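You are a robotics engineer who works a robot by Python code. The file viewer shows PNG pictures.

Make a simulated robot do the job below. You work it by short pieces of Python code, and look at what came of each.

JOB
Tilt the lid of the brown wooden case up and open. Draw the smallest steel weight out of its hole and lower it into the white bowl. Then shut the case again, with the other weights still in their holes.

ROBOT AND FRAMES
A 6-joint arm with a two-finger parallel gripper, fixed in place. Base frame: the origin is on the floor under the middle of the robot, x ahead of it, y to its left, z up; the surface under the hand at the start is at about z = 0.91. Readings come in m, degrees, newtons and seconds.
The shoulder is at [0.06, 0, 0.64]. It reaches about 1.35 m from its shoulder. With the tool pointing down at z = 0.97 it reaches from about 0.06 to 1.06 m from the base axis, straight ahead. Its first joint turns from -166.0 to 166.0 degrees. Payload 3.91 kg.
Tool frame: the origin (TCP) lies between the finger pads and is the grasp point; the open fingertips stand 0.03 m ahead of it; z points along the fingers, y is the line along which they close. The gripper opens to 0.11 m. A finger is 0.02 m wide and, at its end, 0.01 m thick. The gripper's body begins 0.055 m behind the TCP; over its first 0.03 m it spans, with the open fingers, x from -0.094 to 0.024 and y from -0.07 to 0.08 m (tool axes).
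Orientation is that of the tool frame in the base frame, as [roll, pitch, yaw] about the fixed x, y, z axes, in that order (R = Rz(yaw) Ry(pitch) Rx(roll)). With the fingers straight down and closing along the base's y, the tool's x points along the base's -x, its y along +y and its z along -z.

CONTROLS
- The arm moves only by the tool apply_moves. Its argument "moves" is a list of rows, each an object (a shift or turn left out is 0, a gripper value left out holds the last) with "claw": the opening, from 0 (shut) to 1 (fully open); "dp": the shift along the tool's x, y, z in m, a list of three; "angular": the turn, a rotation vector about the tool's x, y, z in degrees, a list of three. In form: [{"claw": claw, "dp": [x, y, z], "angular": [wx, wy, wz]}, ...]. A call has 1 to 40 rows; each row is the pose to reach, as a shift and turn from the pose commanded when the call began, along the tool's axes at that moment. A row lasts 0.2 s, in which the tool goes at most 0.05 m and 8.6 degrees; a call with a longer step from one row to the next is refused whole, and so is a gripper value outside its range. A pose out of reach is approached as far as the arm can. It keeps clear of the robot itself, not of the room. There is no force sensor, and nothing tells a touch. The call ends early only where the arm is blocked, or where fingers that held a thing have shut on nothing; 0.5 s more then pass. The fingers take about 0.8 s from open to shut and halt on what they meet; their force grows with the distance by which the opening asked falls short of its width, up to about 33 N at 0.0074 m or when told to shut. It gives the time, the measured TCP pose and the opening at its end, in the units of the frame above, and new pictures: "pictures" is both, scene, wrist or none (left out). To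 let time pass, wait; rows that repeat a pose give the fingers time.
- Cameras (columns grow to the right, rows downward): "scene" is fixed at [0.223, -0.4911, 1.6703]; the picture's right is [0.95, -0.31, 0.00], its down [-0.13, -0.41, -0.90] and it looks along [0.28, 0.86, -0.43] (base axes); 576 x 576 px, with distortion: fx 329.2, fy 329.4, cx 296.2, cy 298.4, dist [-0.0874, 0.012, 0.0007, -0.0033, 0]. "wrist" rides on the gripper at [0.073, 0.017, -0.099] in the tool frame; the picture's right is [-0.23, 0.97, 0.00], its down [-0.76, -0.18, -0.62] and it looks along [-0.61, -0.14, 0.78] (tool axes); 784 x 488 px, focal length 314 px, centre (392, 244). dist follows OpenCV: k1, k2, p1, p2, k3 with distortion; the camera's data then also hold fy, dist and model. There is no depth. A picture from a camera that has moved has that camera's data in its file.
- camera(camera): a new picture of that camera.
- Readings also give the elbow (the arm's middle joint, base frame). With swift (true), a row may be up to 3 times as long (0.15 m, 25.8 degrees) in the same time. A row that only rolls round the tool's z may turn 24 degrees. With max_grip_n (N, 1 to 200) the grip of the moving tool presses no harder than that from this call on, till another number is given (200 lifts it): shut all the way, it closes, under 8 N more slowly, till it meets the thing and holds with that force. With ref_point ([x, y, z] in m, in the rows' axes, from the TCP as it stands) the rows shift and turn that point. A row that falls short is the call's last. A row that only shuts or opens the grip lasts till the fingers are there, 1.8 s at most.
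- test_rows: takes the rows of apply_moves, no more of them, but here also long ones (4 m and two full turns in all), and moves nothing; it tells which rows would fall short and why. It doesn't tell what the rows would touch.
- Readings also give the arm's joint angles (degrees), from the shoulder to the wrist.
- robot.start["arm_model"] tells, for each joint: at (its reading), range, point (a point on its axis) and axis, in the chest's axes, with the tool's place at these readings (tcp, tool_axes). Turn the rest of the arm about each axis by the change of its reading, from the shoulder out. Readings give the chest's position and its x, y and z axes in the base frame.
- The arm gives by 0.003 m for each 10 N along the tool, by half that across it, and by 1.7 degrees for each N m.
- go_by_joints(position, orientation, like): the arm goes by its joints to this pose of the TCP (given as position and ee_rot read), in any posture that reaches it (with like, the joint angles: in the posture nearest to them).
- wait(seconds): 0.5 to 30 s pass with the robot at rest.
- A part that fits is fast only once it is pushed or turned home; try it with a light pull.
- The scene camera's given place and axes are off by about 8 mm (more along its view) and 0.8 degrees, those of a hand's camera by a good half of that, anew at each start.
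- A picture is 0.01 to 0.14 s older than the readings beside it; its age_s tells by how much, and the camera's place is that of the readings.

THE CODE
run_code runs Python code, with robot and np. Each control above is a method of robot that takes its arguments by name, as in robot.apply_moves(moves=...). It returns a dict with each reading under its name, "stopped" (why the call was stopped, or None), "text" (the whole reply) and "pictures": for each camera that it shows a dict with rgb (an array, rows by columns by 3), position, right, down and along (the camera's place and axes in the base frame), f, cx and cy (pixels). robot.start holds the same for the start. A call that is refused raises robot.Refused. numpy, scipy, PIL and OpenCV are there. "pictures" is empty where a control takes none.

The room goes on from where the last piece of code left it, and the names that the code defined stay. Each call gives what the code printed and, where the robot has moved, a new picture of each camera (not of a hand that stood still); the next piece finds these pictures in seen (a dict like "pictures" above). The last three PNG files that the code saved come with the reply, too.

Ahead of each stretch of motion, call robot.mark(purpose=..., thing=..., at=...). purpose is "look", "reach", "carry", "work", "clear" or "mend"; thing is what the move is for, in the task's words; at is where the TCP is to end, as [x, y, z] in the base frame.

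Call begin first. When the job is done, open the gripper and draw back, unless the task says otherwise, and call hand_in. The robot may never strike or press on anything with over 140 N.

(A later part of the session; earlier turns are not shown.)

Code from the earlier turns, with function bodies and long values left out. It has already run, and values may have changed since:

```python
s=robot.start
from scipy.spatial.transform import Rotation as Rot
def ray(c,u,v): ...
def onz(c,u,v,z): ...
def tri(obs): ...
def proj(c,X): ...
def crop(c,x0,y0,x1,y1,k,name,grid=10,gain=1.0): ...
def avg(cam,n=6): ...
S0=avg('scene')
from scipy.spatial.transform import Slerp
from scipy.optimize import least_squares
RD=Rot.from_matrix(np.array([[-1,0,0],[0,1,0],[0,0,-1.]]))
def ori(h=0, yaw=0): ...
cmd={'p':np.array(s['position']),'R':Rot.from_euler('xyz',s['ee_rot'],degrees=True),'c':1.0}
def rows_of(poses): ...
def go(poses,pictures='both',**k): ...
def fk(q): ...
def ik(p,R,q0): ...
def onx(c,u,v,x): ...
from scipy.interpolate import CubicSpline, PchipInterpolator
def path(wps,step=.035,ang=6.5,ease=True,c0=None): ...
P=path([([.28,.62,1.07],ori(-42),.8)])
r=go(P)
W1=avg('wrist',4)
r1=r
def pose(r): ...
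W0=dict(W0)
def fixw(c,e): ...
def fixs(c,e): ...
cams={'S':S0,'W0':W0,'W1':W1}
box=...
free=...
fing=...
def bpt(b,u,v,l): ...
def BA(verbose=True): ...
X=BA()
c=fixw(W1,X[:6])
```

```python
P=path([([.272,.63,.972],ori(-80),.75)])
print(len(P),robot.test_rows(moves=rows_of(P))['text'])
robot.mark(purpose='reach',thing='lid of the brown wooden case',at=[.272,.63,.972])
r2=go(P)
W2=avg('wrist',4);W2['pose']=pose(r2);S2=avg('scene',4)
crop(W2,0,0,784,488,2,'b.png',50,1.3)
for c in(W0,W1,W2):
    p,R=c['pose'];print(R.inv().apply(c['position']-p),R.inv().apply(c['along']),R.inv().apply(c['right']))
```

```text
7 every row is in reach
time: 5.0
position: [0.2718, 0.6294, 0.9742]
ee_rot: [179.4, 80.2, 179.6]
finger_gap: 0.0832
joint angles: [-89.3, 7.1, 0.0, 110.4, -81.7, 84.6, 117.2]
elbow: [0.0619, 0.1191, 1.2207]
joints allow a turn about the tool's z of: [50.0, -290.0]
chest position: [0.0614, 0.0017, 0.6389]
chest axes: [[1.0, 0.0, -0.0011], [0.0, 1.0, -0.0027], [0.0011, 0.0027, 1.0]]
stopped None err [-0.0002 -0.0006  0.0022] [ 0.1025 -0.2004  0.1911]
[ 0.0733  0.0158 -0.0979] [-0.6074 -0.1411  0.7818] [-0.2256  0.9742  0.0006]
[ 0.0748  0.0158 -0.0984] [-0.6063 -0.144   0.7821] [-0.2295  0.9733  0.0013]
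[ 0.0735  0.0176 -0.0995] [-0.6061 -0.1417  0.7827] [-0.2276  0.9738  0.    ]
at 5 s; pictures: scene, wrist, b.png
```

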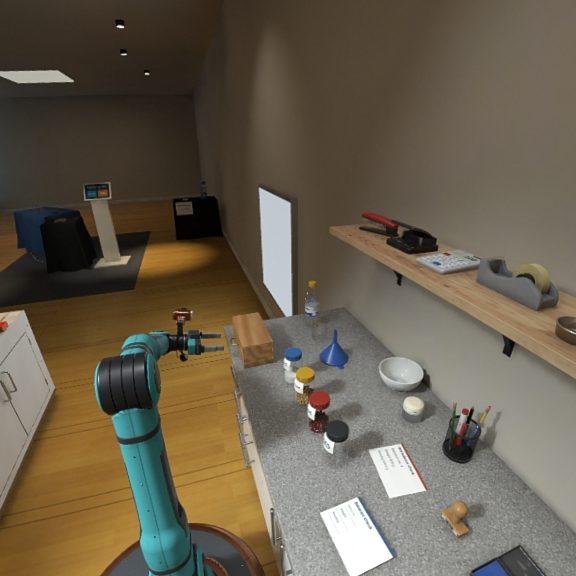

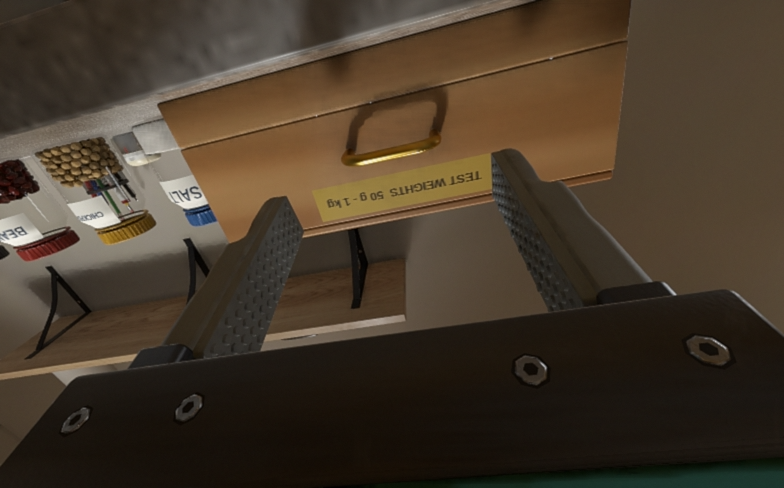

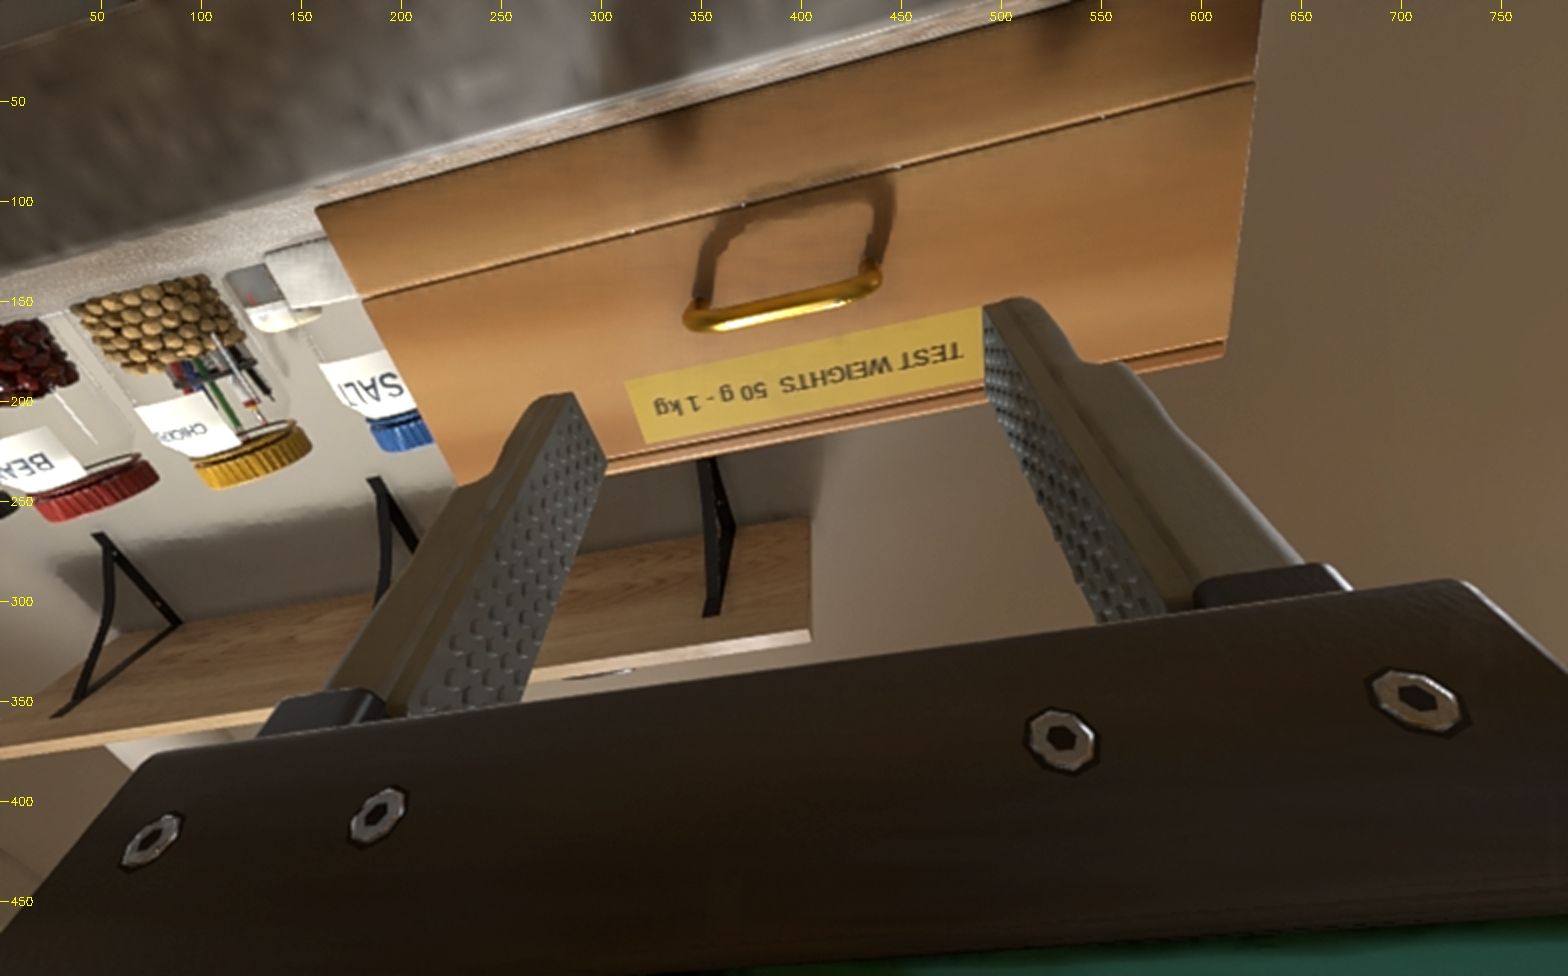

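```python
MP=np.array([.0735,.017,-.099]);al=np.array([-.6065,-.1418,.7823]);al/=np.linalg.norm(al)
ri=np.cross([0,0,-1],al);ri/=np.linalg.norm(ri);print(ri)
MR=Rot.from_matrix(np.c_[ri,np.cross(al,ri),al])
def cpose(c):
    R=Rot.from_matrix(np.c_[c['right'],c['down'],c['along']])*MR.inv()
    return c['position']-R.apply(MP),R
for c in (W0,W1,W2):
    c['pose']=cpose(c);print(c['pose'][0],(c['pose'][1]*RD.inv()).as_rotvec(degrees=True))
cams['W2']=W2
box+=[('W2',(0,-1,'b'),(157,104)),('W2',(0,-1,'s'),(180.3,149.3)),('W2',(0,1,'s'),(627,39.8)),('W2',(0,1,'t'),(611.7,177.8))]
fing+=[('W2',(1,-.0416),(285.5,195.5)),('W2',(-1,-.0416),(303,231.5)),('W2',(1,.0416),(491,153)),('W2',(-1,.0416),(492,196.5))]
free['hl']=[('W1',(365,101)),('W2',(350,153))]
free['hr']=[('W1',(439.3,82.5)),('W2',(435,135.5))]
free['bar']=[('W1',(396,66.5)),('W2',(390,154))]
free['shelf_top_corner']=[('S',(329.5,226.3)),('W2',(405.3,319.7))]
free['bracket']=[('S',(398.8,285)),('W2',(186.7,238))]
X=BA()
f0=fing;fing=[];X2=BA(False);fing=f0
crop(W2,140,85,460,240,4,'a.png',20,1.3)
crop(S2,150,295,290,380,9,'b.png',10,1.2)
```

```text
[-0.2277  0.9737  0.    ]
[0.3954 0.4429 1.2455] [ 0.0569 -0.0393  0.1227]
[0.2779 0.6182 1.07  ] [ -0.034  -42.003   -0.1307]
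[0.2714 0.63   0.9742] [  0.2224 -80.1684   0.095 ]
wrist [-0.0094 -0.002   0.0104 -0.0044  0.0029 -0.0124] [0.0009 0.0006 0.0013 0.0029 0.0034 0.002 ] 
scene [ 0.0062 -0.0117 -0.0007  0.0026  0.0058 -0.0087] 
box [0.3591 0.6299 0.1149 0.2483 0.9114 0.9359 1.0062 0.008 ] [0.0007 0.0006 0.0008 0.0008 0.0009 0.0007 0.0008 0.0032] 
fing [0.0097 0.0276 0.0008] [0.0001 0.0017 0.0005]
ftip [0.7086 0.4619 1.0314] [0.0024 0.0014 0.0019]
salt [0.5177 0.3908 1.0211] [0.0018 0.0012 0.0028]
red [0.5151 0.1534 1.0224] [0.0015 0.0022 0.0014]
black [0.5183 0.0341 1.0202] [0.0017 0.0031 0.0022]
cream [0.8049 0.0947 0.9598] [0.0031 0.0028 0.0029]
bottle [0.7171 0.7309 1.1231] [0.0043 0.0019 0.0017]
yel [0.5168 0.2714 1.0225] [0.0014 0.0026 0.0013]
hl [0.3585 0.6059 0.9599] [0.0008 0.0009 0.0008]
hr [0.3573 0.6557 0.9603] [0.0008 0.0009 0.0008]
bar [0.3342 0.6307 0.9602] [0.0007 0.0008 0.0008]
shelf_top_corner [0.7099 0.5537 1.4046] [0.0032 0.0023 0.003 ]
bracket [0.7513 0.1353 1.131 ] [0.0028 0.0033 0.0026]
[-0.3 -0.1  0.1 -0.2 -0.3  0.2 -0.4 -0.   0.1 -0.   0.2 -0.1 -0.2 -0.8
 -0.  -0.1 -2.2 -0.1 -0.2 -0.  -0.2 -1.   0.7  0.3  1.  -0.9  0.8  1.1
  1.   0.7  0.7  1.2  1.6  0.3 -3.7  0.  -3.6 -1.3 -0.1 -0.  -0.6  0.3
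  0.3  0.1 -0.2  0.2  0.4  0.8 -0.3  0.3 -0.1 -0.3 -0.   0.2 -0.2  0.1
 -0.3 -0.3 -0.2 -0.4  0.2  0.   0.1 -0.3  0.2 -0.5  0.6  0.2  0.  -0.3
  0.1  0.4  0.1 -0.1 -0.  -0.1 -0.6  0.1  0.2  0.5 -0.2 -0.1  0.7 -0.4
 -0.1 -0.3 -0.1  0.1  0.   0.1 -0.1 -0.3 -0.1 -0.1  0.1 -0.2 -2.4 -0.5
  1.4 -0.   2.4 -0.  -1.   0.1  2.2 -0.1 -1.1  0.   2.7 -0.1 -1.1  0.1
  0.   0.   0.   0.   0.  67.9  0.4  0.3 -2.2 -0.5  2.4 -0.5  0.3 -1.5
  0.6 -1.2 -0.1  0.2  0.4 -0.6 -0.2 -0.8  0.6  0.2]
wrist [-0.0102  0.0012  0.0096 -0.0056  0.004  -0.0139] [0.0016 0.0033 0.0014 0.0032 0.004  0.0028] 
scene [ 0.0071 -0.0079 -0.0004  0.0029  0.0057 -0.008 ] 
box [0.3592 0.6337 0.1149 0.2486 0.9123 0.9365 1.0071 0.009 ] [0.0008 0.0035 0.0008 0.0009 0.0016 0.0011 0.0013 0.0036] 
fing [0.01 0.03 0.  ] [0.001 0.002 0.001]
ftip [0.7089 0.466  1.0319] [0.0024 0.0038 0.0021]
salt [0.518  0.3947 1.022 ] [0.0018 0.0037 0.003 ]
red [0.5157 0.1577 1.0232] [0.0017 0.0043 0.0018]
black [0.5191 0.0384 1.0206] [0.0021 0.0048 0.0024]
cream [0.8055 0.0993 0.96  ] [0.0032 0.0047 0.003 ]
bottle [0.7172 0.7352 1.1236] [0.0043 0.0041 0.0018]
yel [0.5172 0.2754 1.0233] [0.0015 0.0044 0.0017]
hl [0.3585 0.6093 0.9608] [0.0008 0.0034 0.0014]
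hr [0.3573 0.6592 0.9611] [0.0008 0.0035 0.0014]
bar [0.3341 0.6342 0.961 ] [0.0007 0.0034 0.0014]
shelf_top_corner [0.7102 0.5582 1.4053] [0.0033 0.0044 0.0031]
bracket [0.7517 0.1395 1.1319] [0.0028 0.0049 0.0031]
at 5 s; pictures: a.png, b.png
```

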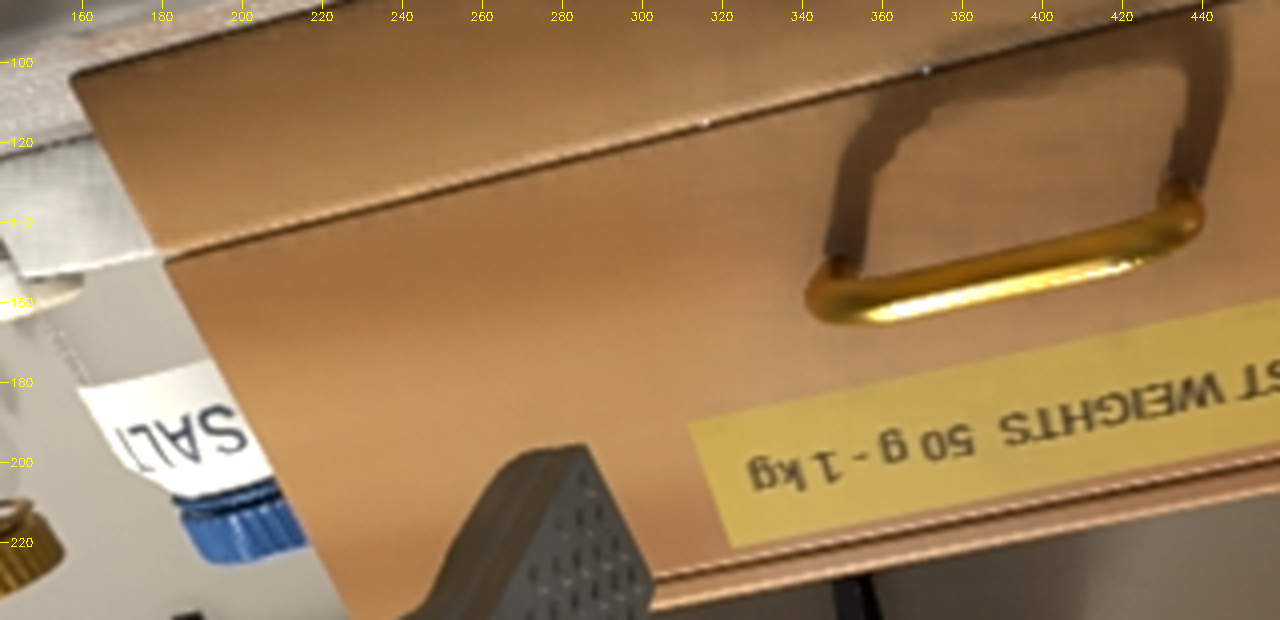

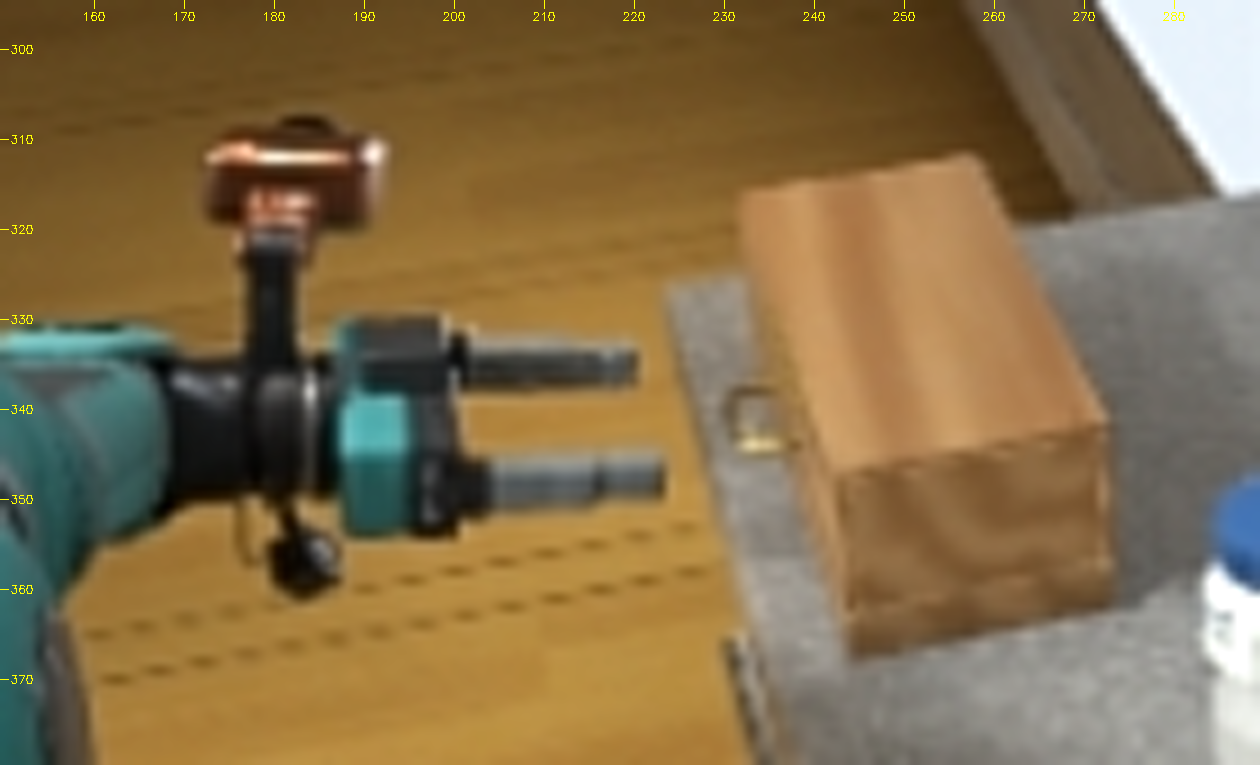

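```python
free['bracket']=[('S',(508,356)),('W2',(186.7,238))]
def BA(verbose=True):
    global CC
    names=list(free);wn=[k for k in cams if k[0]=='W']
    x0=np.r_[np.zeros(12),[.353,.63,.118,.255,.908,.932,1.006,0],[.01,.03,0],np.concatenate([tri([(cams[c],*uv) for c,uv in free[n]])[0] for n in names]),np.zeros(6*len(wn))]
    o0=23+3*len(names)
    def mk(x):
        C={k:(fixs(c,x[6:12]) if k[0]=='S' else fixw(c,x[:6])) for k,c in cams.items()}
        C2=dict(C)
        for i,k in enumerate(wn):C2[k]=fixs(C[k],x[o0+6*i:o0+6*i+6])
        return C,C2
    def f(x):
        C1,C=mk(x);o=[]
        for c,k,uv in box:o+=list(proj(C[c],bpt(x[12:20],*k))-uv)
        for c,(a,b),uv in fing:
            p,R=cams[c]['pose'];o+=list(proj(C1[c],p+R.apply([a*x[20],b+np.sign(b)*x[22],x[21]]))-uv)
        for i,n in enumerate(names):
            for c,uv in free[n]:o+=list(proj(C[c],x[23+3*i:26+3*i])-uv)
        o=np.array(o)/.6
        return np.r_[o,x[:3]/.006,x[3:6]/.008,x[6:9]/.01,x[9:12]/.012,(x[20]-.01)/.001,(x[21]-.03)/.001,x[22]/.001,(x[16]-.91)/.004,(x[o0:].reshape(-1,6)/[.0008,.0008,.0008,.0015,.0015,.0015]).ravel()]
    so=least_squares(f,x0,loss='soft_l1',f_scale=2,x_scale=.001);x=so.x
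    sd=np.sqrt(np.diag(np.linalg.inv(so.jac.T@so.jac)))
    print('wrist',x[:6],sd[:6],'\nscene',x[6:12],'\nbox',x[12:20],sd[12:20],'\nfing',x[20:23],sd[20:23])
    for i,n in enumerate(names):print(n,x[23+3*i:26+3*i],sd[23+3*i:26+3*i])
    print(x[o0:].reshape(-1,6))
    if verbose:print((so.fun*.6).round(1))
    CC=mk(x)[1]
    return x
X=BA()
p,R=W2['pose']
print(proj(CC['S'],p+R.apply([0,-.047,.03])),proj(CC['S'],p+R.apply([0,.047,.03])))
```

```text
wrist [-0.0089 -0.0009  0.0115  0.0012  0.0009 -0.0083] [0.0007 0.0004 0.0013 0.0023 0.0029 0.0016] 
scene [ 0.0039 -0.0048  0.0011 -0.0019  0.0038 -0.0105] 
box [0.3604 0.6295 0.114  0.2482 0.9105 0.9356 1.0063 0.0037] [0.001  0.0008 0.0007 0.0011 0.0009 0.0008 0.0008 0.0027] 
fing [0.0098 0.0291 0.0011] [0.0001 0.001  0.0005]
ftip [0.7067 0.4604 1.0326] [0.0023 0.0013 0.0016]
salt [0.5165 0.3901 1.0222] [0.0017 0.0012 0.0024]
red [0.5133 0.1534 1.0239] [0.0015 0.0023 0.0013]
black [0.5157 0.0349 1.023 ] [0.0017 0.0029 0.0017]
cream [0.8013 0.0939 0.9634] [0.0031 0.0028 0.0025]
bottle [0.7155 0.7287 1.1236] [0.0038 0.0018 0.0017]
yel [0.5154 0.2718 1.0237] [0.0014 0.0019 0.0012]
hl [0.3603 0.6047 0.9594] [0.0012 0.0007 0.0008]
hr [0.3591 0.6549 0.96  ] [0.0012 0.0008 0.0008]
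bar [0.3358 0.6298 0.9597] [0.0012 0.0007 0.0008]
shelf_top_corner [0.707  0.5488 1.4035] [0.0031 0.0021 0.003 ]
bracket [ 0.9452 -0.0477  1.197 ] [0.004  0.0039 0.0028]
[[-0.0001  0.0004 -0.0001  0.0004  0.0003 -0.0004]
 [ 0.001   0.0006  0.0005 -0.0005 -0.0007  0.0008]
 [-0.0008 -0.0011 -0.0005  0.0007  0.0002 -0.0005]]
[-0.1 -0.1  0.2 -0.1 -0.2 -0.  -0.2 -0.4  0.2  0.2  0.2  0.2  0.1  0.1
  0.1  0.1 -0.1  0.2  0.3  0.3  0.1 -1.3 -0.5  0.3 -0.1 -0.5 -0.3 -0.2
 -0.2  0.1 -0.2  0.6  0.7 -0.2 -0.1  0.3  0.2 -0.5  0.2 -0.1  0.1  0.1
  0.4  0.3  0.1  0.2  0.3  0.6 -0.2  0.3 -0.2 -0.1  0.   0.2 -0.3 -0.
 -0.2 -0.4 -0.4 -0.3  0.2  0.1  0.  -0.4  0.3 -0.5  0.5  0.3  0.3 -0.2
 -0.2  0.3  0.  -0.  -0.  -0.  -0.7  0.5  0.4  0.5 -0.3  0.   0.3 -0.2
 -0.  -0.2 -0.2  0.3  0.1  0.2 -0.1 -0.5 -0.1 -0.1 -0.  -0.1 -1.7 -0.5
  1.5 -0.1  0.1 -0.  -0.1  0.   0.4 -0.  -0.3  0.   0.3 -0.  -0.2  0.
  0.4  0.4  0.2  0.3 -0.  -0.5 -0.4 -0.3 -0.9 -0.1  1.2  0.1  0.1 -0.6
  0.2 -0.3  0.1 -0.1  0.2 -0.5 -0.1 -0.6  0.7  0.1 -0.1  0.3 -0.1  0.2
  0.1 -0.1  0.7  0.5  0.4 -0.2 -0.3  0.3 -0.6 -0.8 -0.4  0.3  0.1 -0.2]
[223.626  346.9166] [220.4103 334.5197]
at 5 s; pictures: none, as the robot has not moved
```

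```python
G=np.array([.325,.63,.9625])
robot.mark(purpose='reach',thing='lid of the brown wooden case',at=G.tolist())
P=path([(G,ori(-80),.68)],step=.022)+[(G,ori(-80),0.)]
r3=go(P,max_grip_n=16)
def snap():
    w=avg('wrist',4);w['pose']=cpose(w);sc=avg('scene',4)
    return w,fixw(w,X[:6]),fixs(sc,X[6:12])
W3,w3,s3=snap()
crop(s3,170,295,290,380,9,'b.png',10,1.2)
```

```text
time: 7.5
position: [0.3226, 0.6294, 0.9638]
ee_rot: [-179.3, 79.9, -179.2]
finger_gap: 0.0549
joint angles: [-84.5, 7.6, 0.0, 110.6, -83.8, 80.2, 117.3]
elbow: [0.0732, 0.1246, 1.2218]
joints allow a turn about the tool's z of: [50.0, -290.0]
chest position: [0.0615, 0.0018, 0.6389]
chest axes: [[1.0, 0.0001, -0.0012], [-0.0001, 1.0, -0.0028], [0.0012, 0.0028, 1.0]]
stopped None err [-0.0024 -0.0006  0.0013] [-0.1228  0.0991  0.1107]
at 8 s; pictures: scene, wrist, b.png
```

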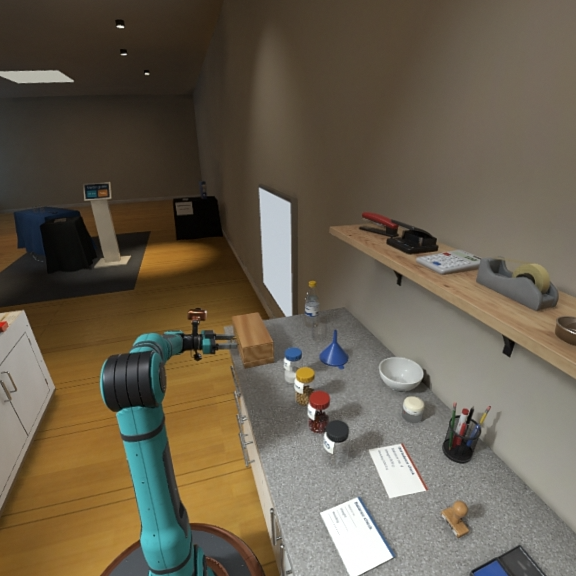

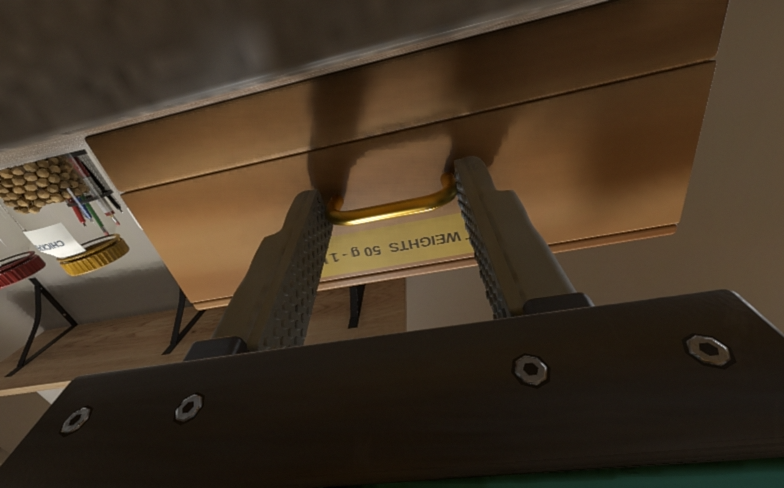

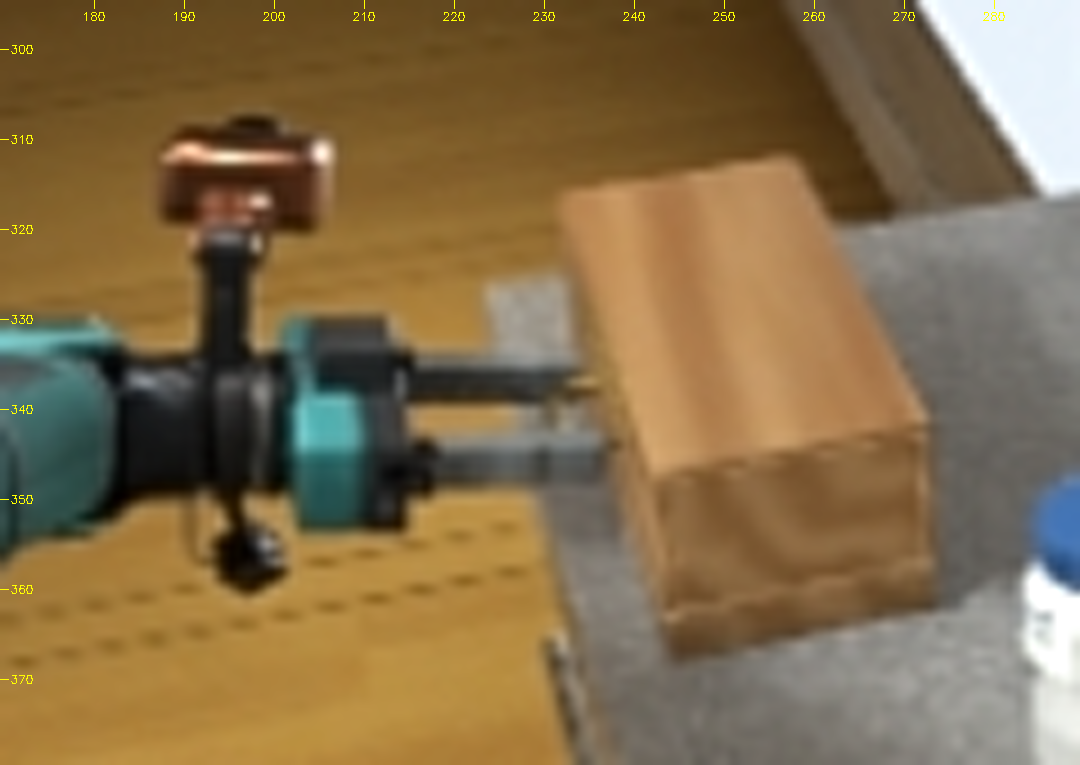

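```python
print(W3['pose'][0])
cmd['p']=cmd['p']+np.array([-.0012,-.0006,.0013]);G=cmd['p'].copy()
H=np.array([.475,G[1],.9356])
def arc(a):return H+Rot.from_euler('y',a,degrees=True).apply(G-H),ori(-80+a)
A=[2,6]+list(range(12,85,6))+[88,90]
P=[(*arc(a),None) for a in A]
print(robot.test_rows(moves=rows_of(P))['text'])
robot.mark(purpose='work',thing='lid of the brown wooden case',at=P[-1][0].tolist())
r4=go(P)
W4,w4,s4=snap()
crop(s4,205,270,335,385,9,'a.png',10,1.2)
crop(w4,0,0,784,488,2,'b.png',50,1.2)
```

```text
[0.3241 0.63   0.9636]
every row is in reach
time: 11.5
position: [0.503, 0.6294, 1.0893]
ee_rot: [179.5, -9.8, -179.8]
finger_gap: 0.0549
joint angles: [-52.8, 20.1, 0.0, 62.6, 8.3, 102.6, 54.0]
elbow: [0.211, 0.195, 1.1828]
joints allow a turn about the tool's z of: [100.0, -210.0]
chest position: [0.0628, 0.0019, 0.6391]
chest axes: [[1.0, -0.0002, -0.003], [0.0002, 1.0, -0.0028], [0.003, 0.0028, 1.0]]
stopped None err [-0.0002  0.      0.0025] [ 0.4929 -0.1991  0.114 ]
at 12 s; pictures: scene, wrist, a.png, b.png
```

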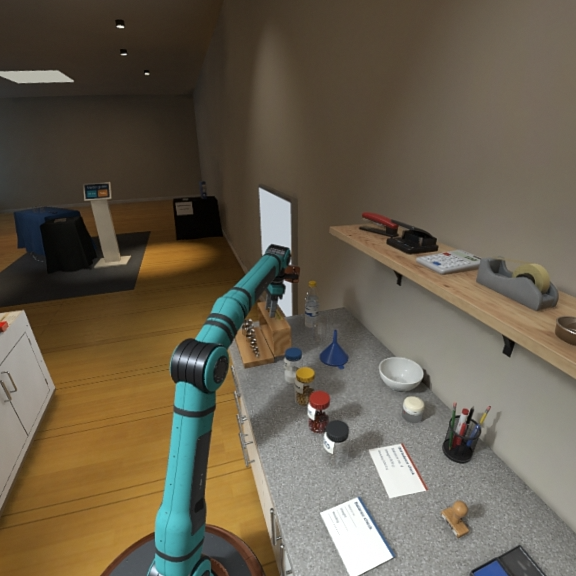

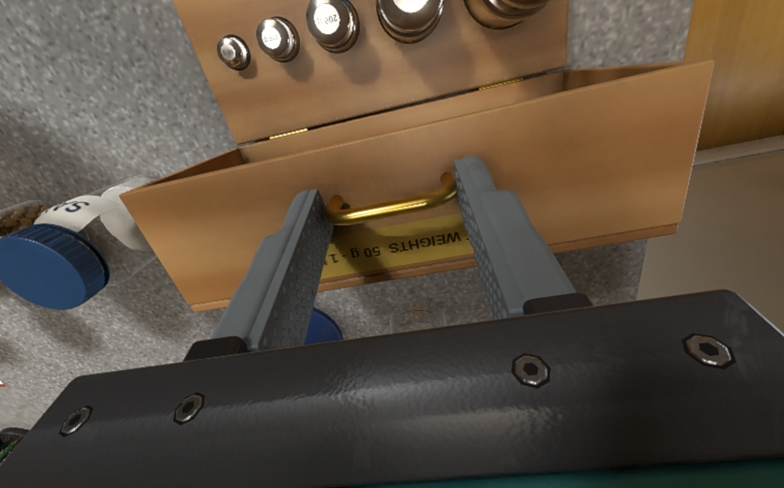

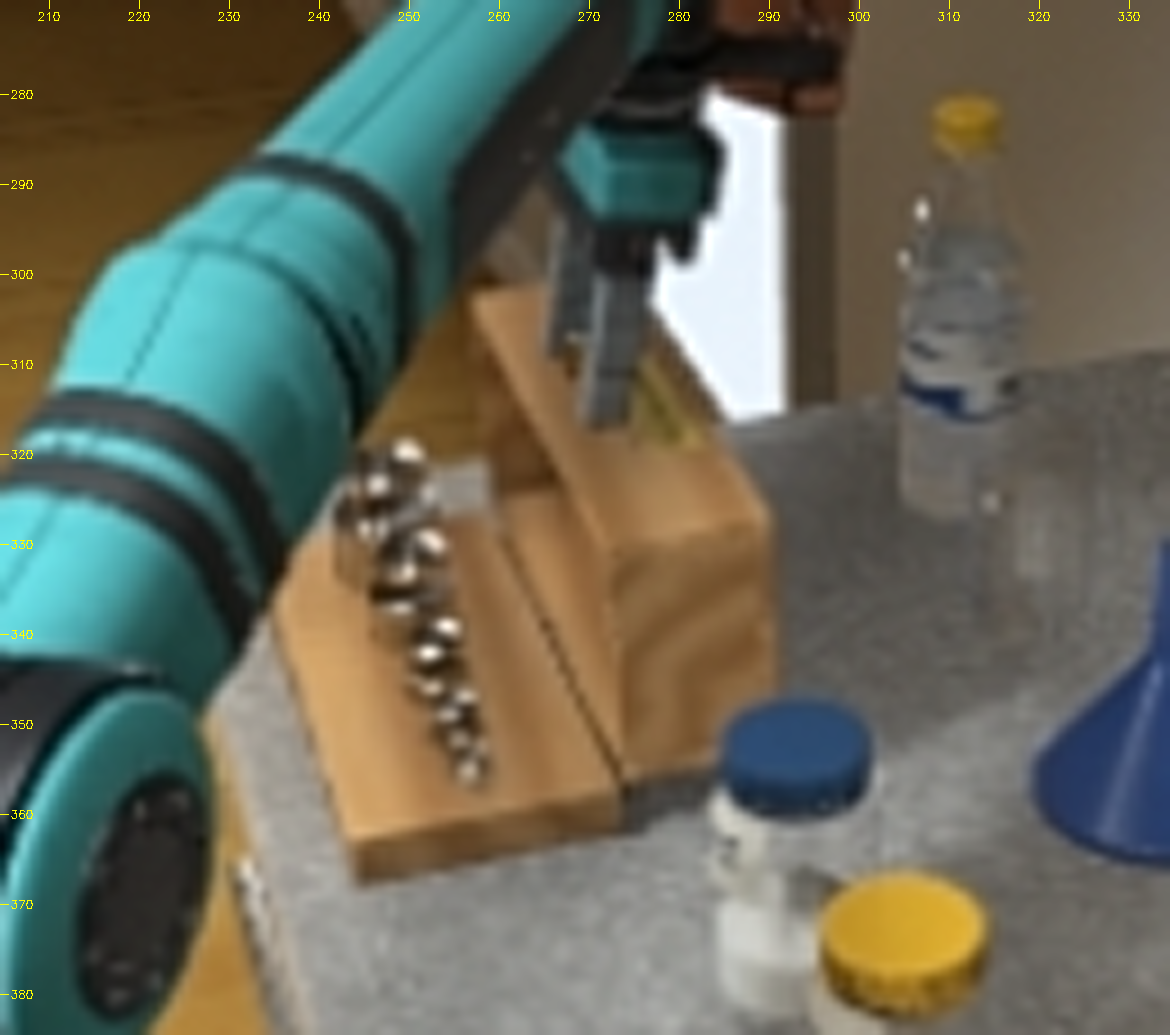

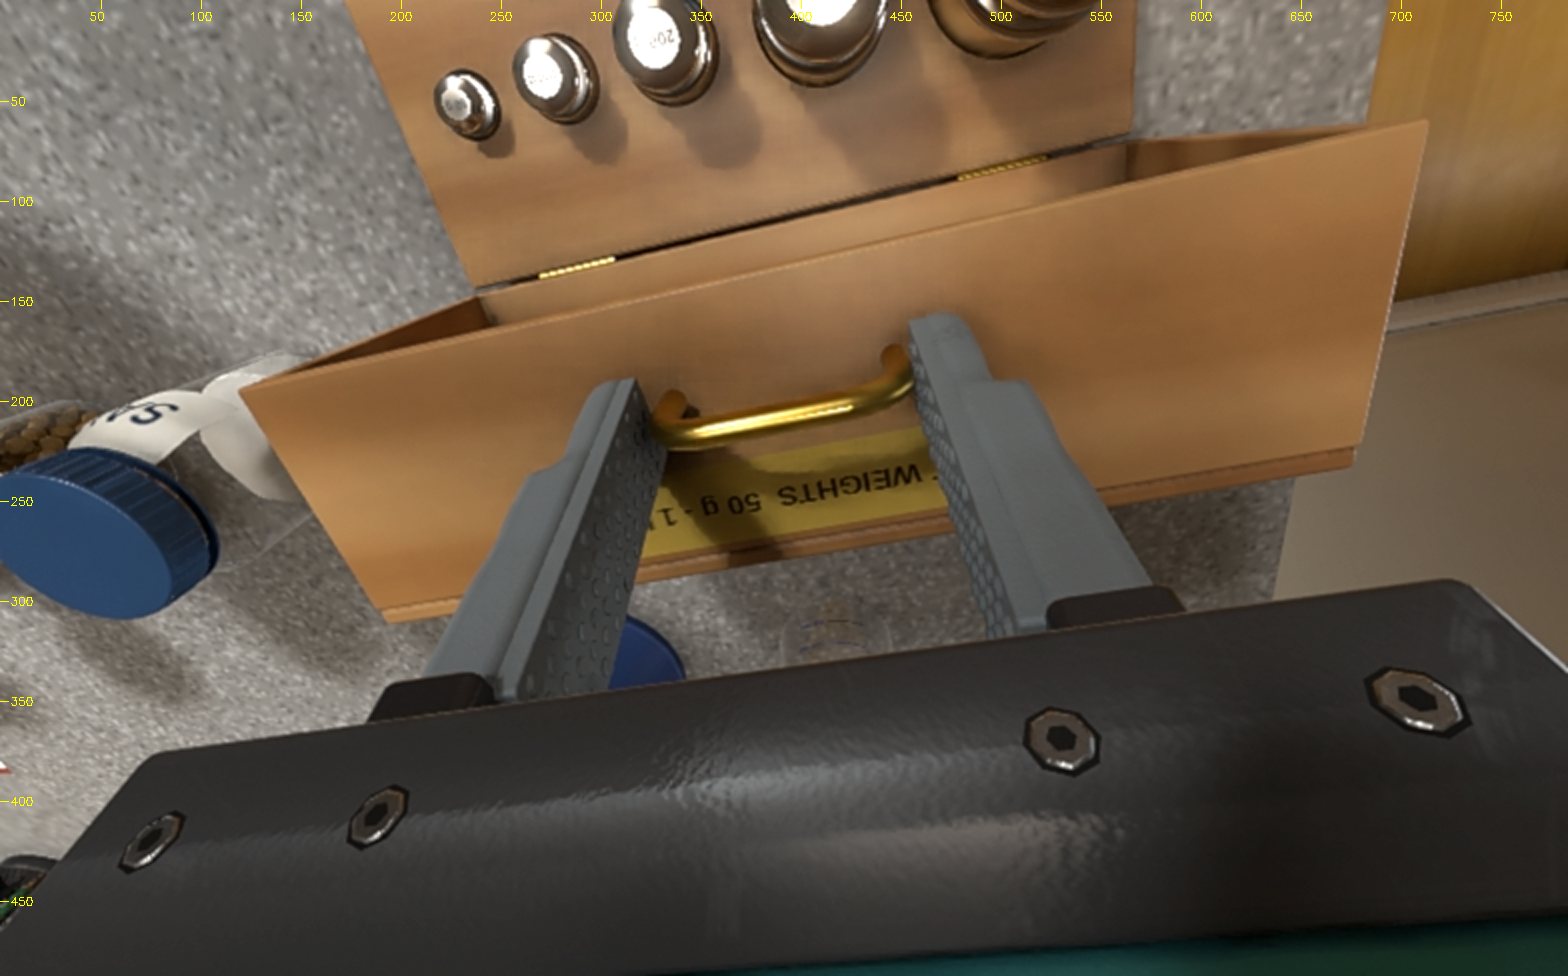

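```python
P=[(*arc(a),None) for a in (92,95,98,100)]
robot.mark(purpose='work',thing='lid of the brown wooden case',at=P[-1][0].tolist())
r5=go(P)
W5,w5,s5=snap()
def lidpt(u,v,l,a):
    return H+Rot.from_euler('y',a,degrees=True).apply(bpt(X[12:20],u,v,l)-H)
for w,a in((w3,0),(w4,90),(w5,100)):
    print(a,[proj(w,lidpt(0,v,l,a)).round(1) for v,l in[(-1,'s'),(1,'s'),(-1,'t'),(1,'t')]],[proj(w,bpt(X[12:20],1,v,'s')).round(1) for v in(-1,1)])
crop(s5,205,270,335,385,9,'a.png',10,1.2)
crop(w5,0,0,784,488,2,'b.png',50,1.2)
```

```text
time: 12.9
position: [0.5291, 0.6293, 1.0832]
ee_rot: [179.8, -19.7, -179.6]
finger_gap: 0.0549
joint angles: [-49.5, 24.3, 0.0, 57.9, 15.9, 109.8, 53.0]
elbow: [0.2451, 0.2181, 1.1614]
joints allow a turn about the tool's z of: [90.0, -200.0]
chest position: [0.0632, 0.0021, 0.6391]
chest axes: [[1.0, 0.0, -0.0035], [0.0, 1.0, -0.0029], [0.0035, 0.0029, 1.0]]
stopped None err [ 0.0001 -0.0001  0.0036] [ 0.1892 -0.2993  0.3321]
0 [array([117.1, 194.7]), array([712.8,  62.8]), array([193.8, 310.9]), array([673.1, 235.9])] [array([234.8, 145.1]), array([568.1,  67.6])]
90 [array([121.1, 190.9]), array([708. ,  61.3]), array([196.8, 306.4]), array([669. , 231.3])] [array([235.6, 142.1]), array([565.9,  64. ])]
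100 [array([121.8, 190.4]), array([706.3,  61.5]), array([197. , 305.5]), array([667.7, 231.3])] [array([236. , 141.9]), array([565.5,  64. ])]
at 13 s; pictures: scene, wrist, a.png, b.png
```

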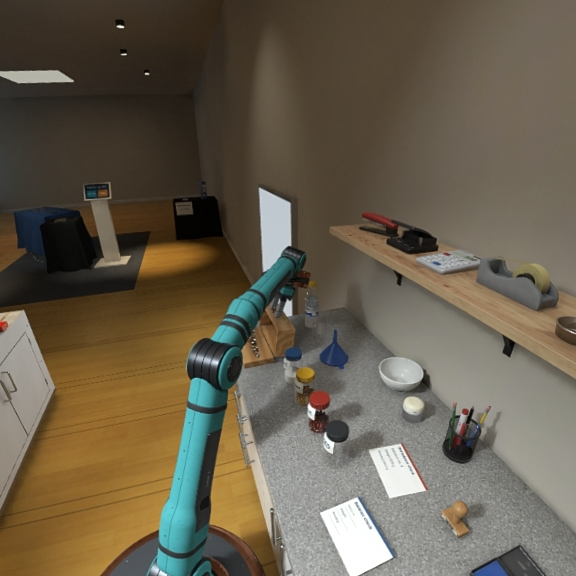

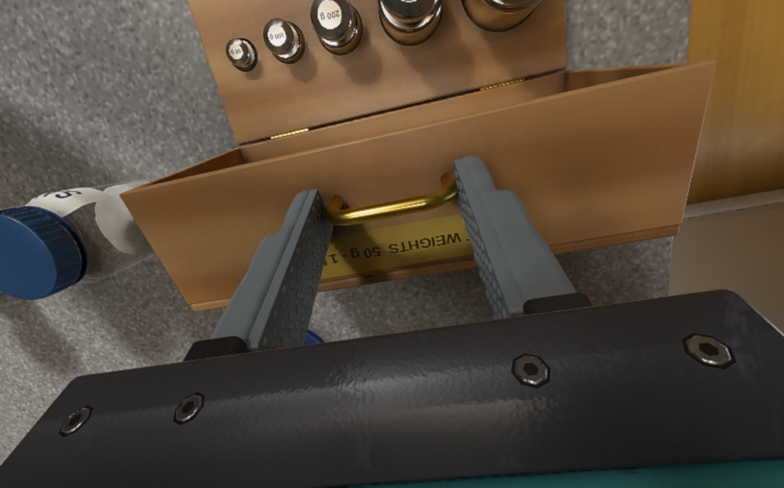

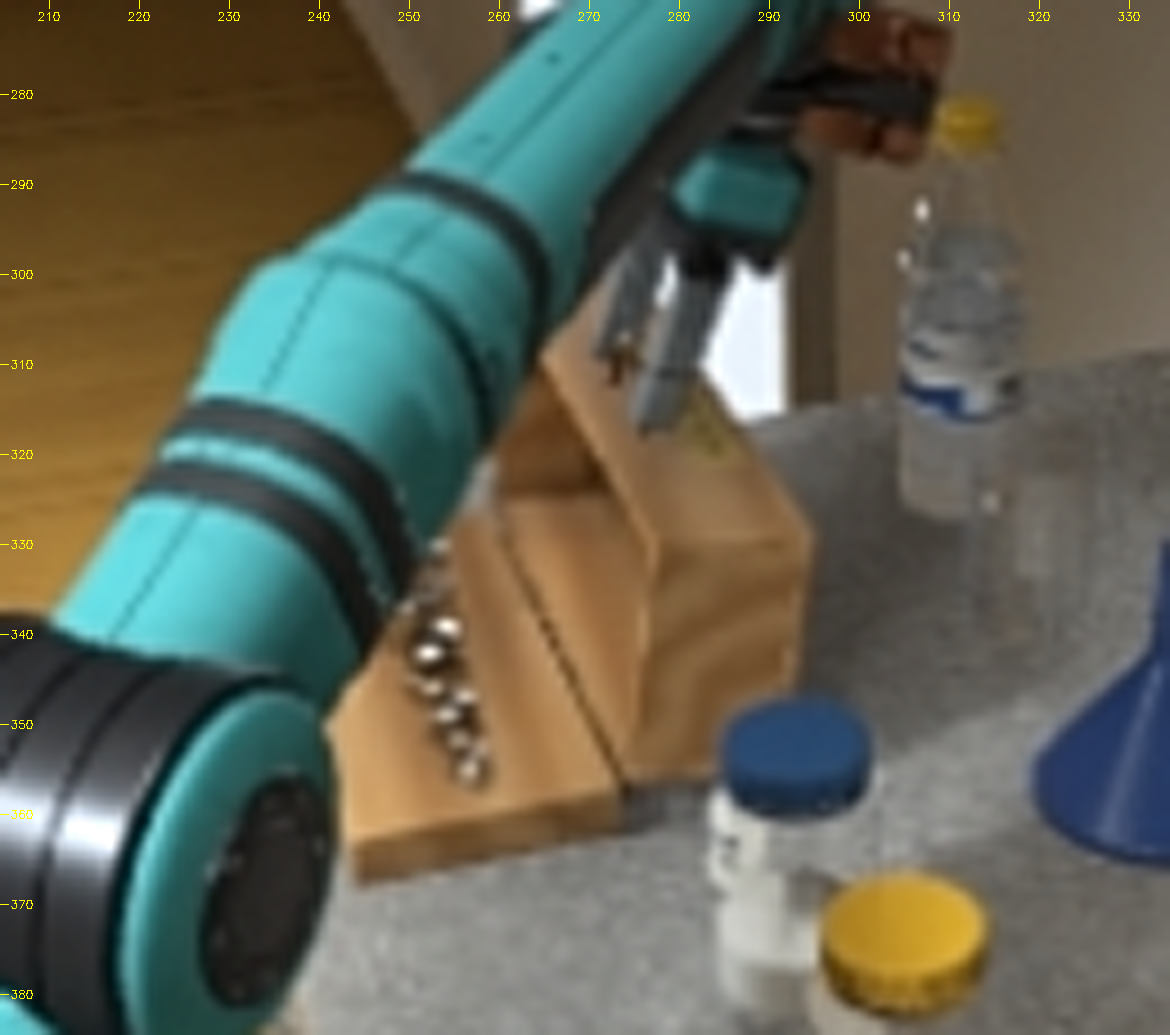

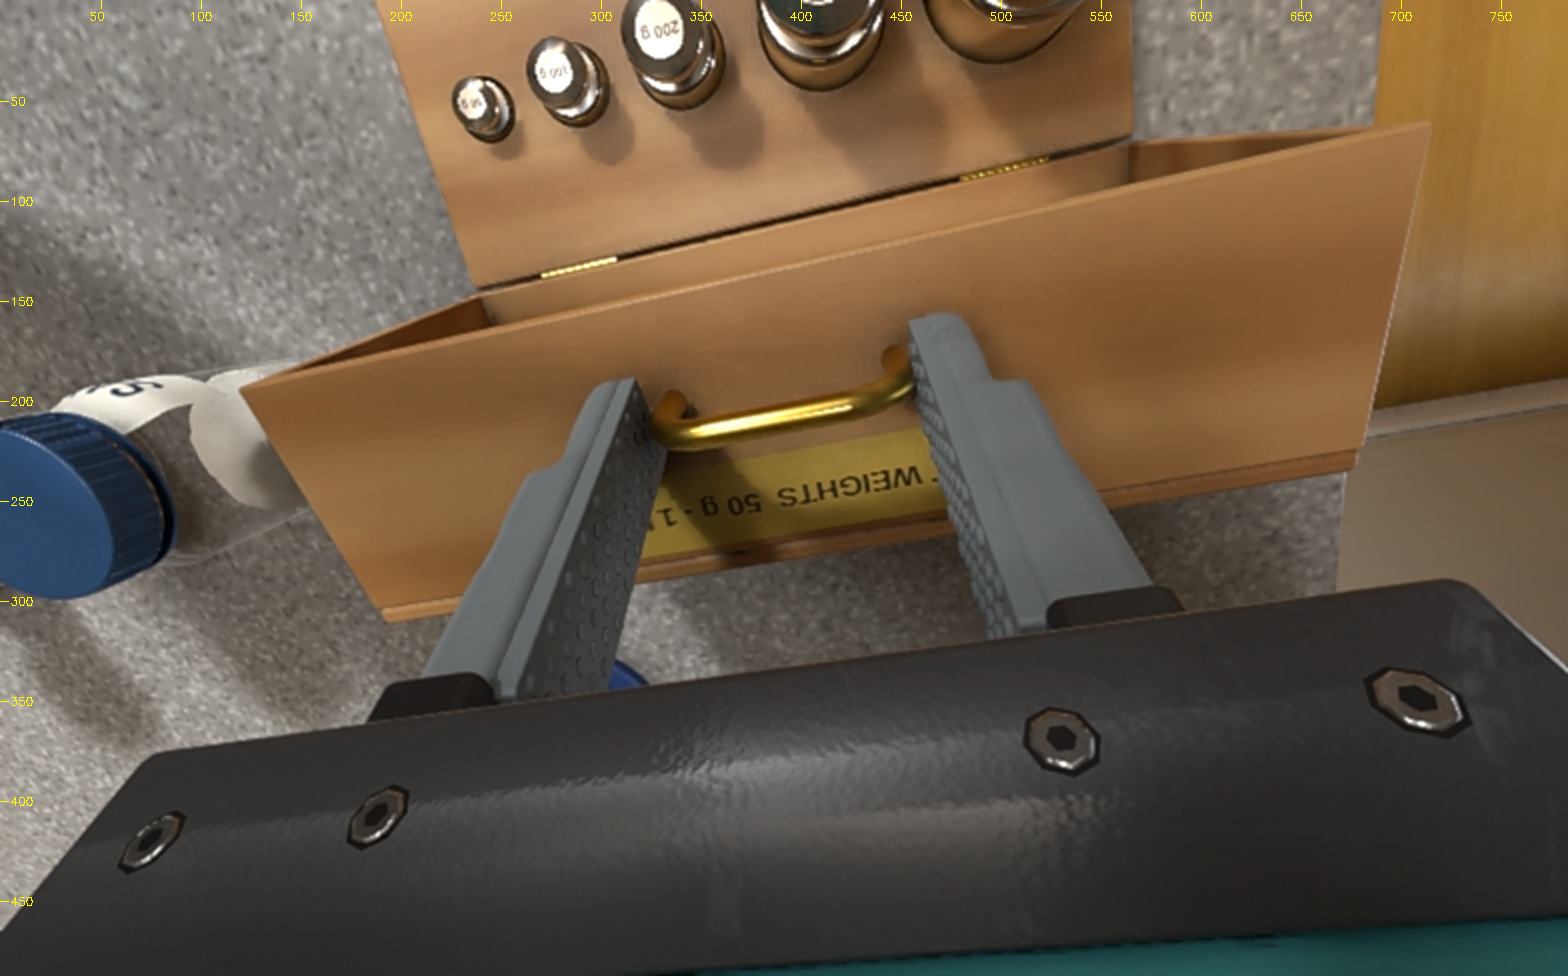

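```python
crop(w5,205,0,345,95,9,'a.png',10,1.0)
crop(w4,205,0,345,95,9,'b.png',10,1.0)
crop(s4,365,340,445,405,13,'c.png',10,1.0)
print(tri([(w5,234,50.5),(w4,227,51),(s4,256.2,351.3)]))
print(tri([(w5,275.5,35.5),(w4,270,37),(s4,255.5,346.8)]))
print(onz(w5,243,56,.9356),onz(w4,234.5,53,.9356))
# gripper body corners in tool frame
p,R=w5['pose']
for uv in [(75,378),(728,290),(784,335),(0,463)]:
    o,d=ray(w5,*uv);o=R.inv().apply(o-p);d=R.inv().apply(d);print(o+d*(-.055-o[2])/d[2], o+d*(.024-o[0])/d[0])
```

```text
(array([0.4189, 0.536 , 0.9532]), [0.0021, 0.0008, 0.0028])
(array([0.4194, 0.5665, 0.9544]), [0.0003, 0.0007, 0.0007])
[0.4199 0.5328 0.9356] [0.4192 0.5321 0.9356]
[ 0.0197 -0.0594 -0.055 ] [ 0.024  -0.0521 -0.0581]
[ 0.0198  0.0575 -0.055 ] [ 0.024   0.0536 -0.058 ]
[ 0.0052  0.0717 -0.055 ] [ 0.024   0.0541 -0.0653]
[-0.0167 -0.1225 -0.055 ] [ 0.024  -0.0531 -0.0713]
at 13 s; pictures: a.png, b.png, c.png
```

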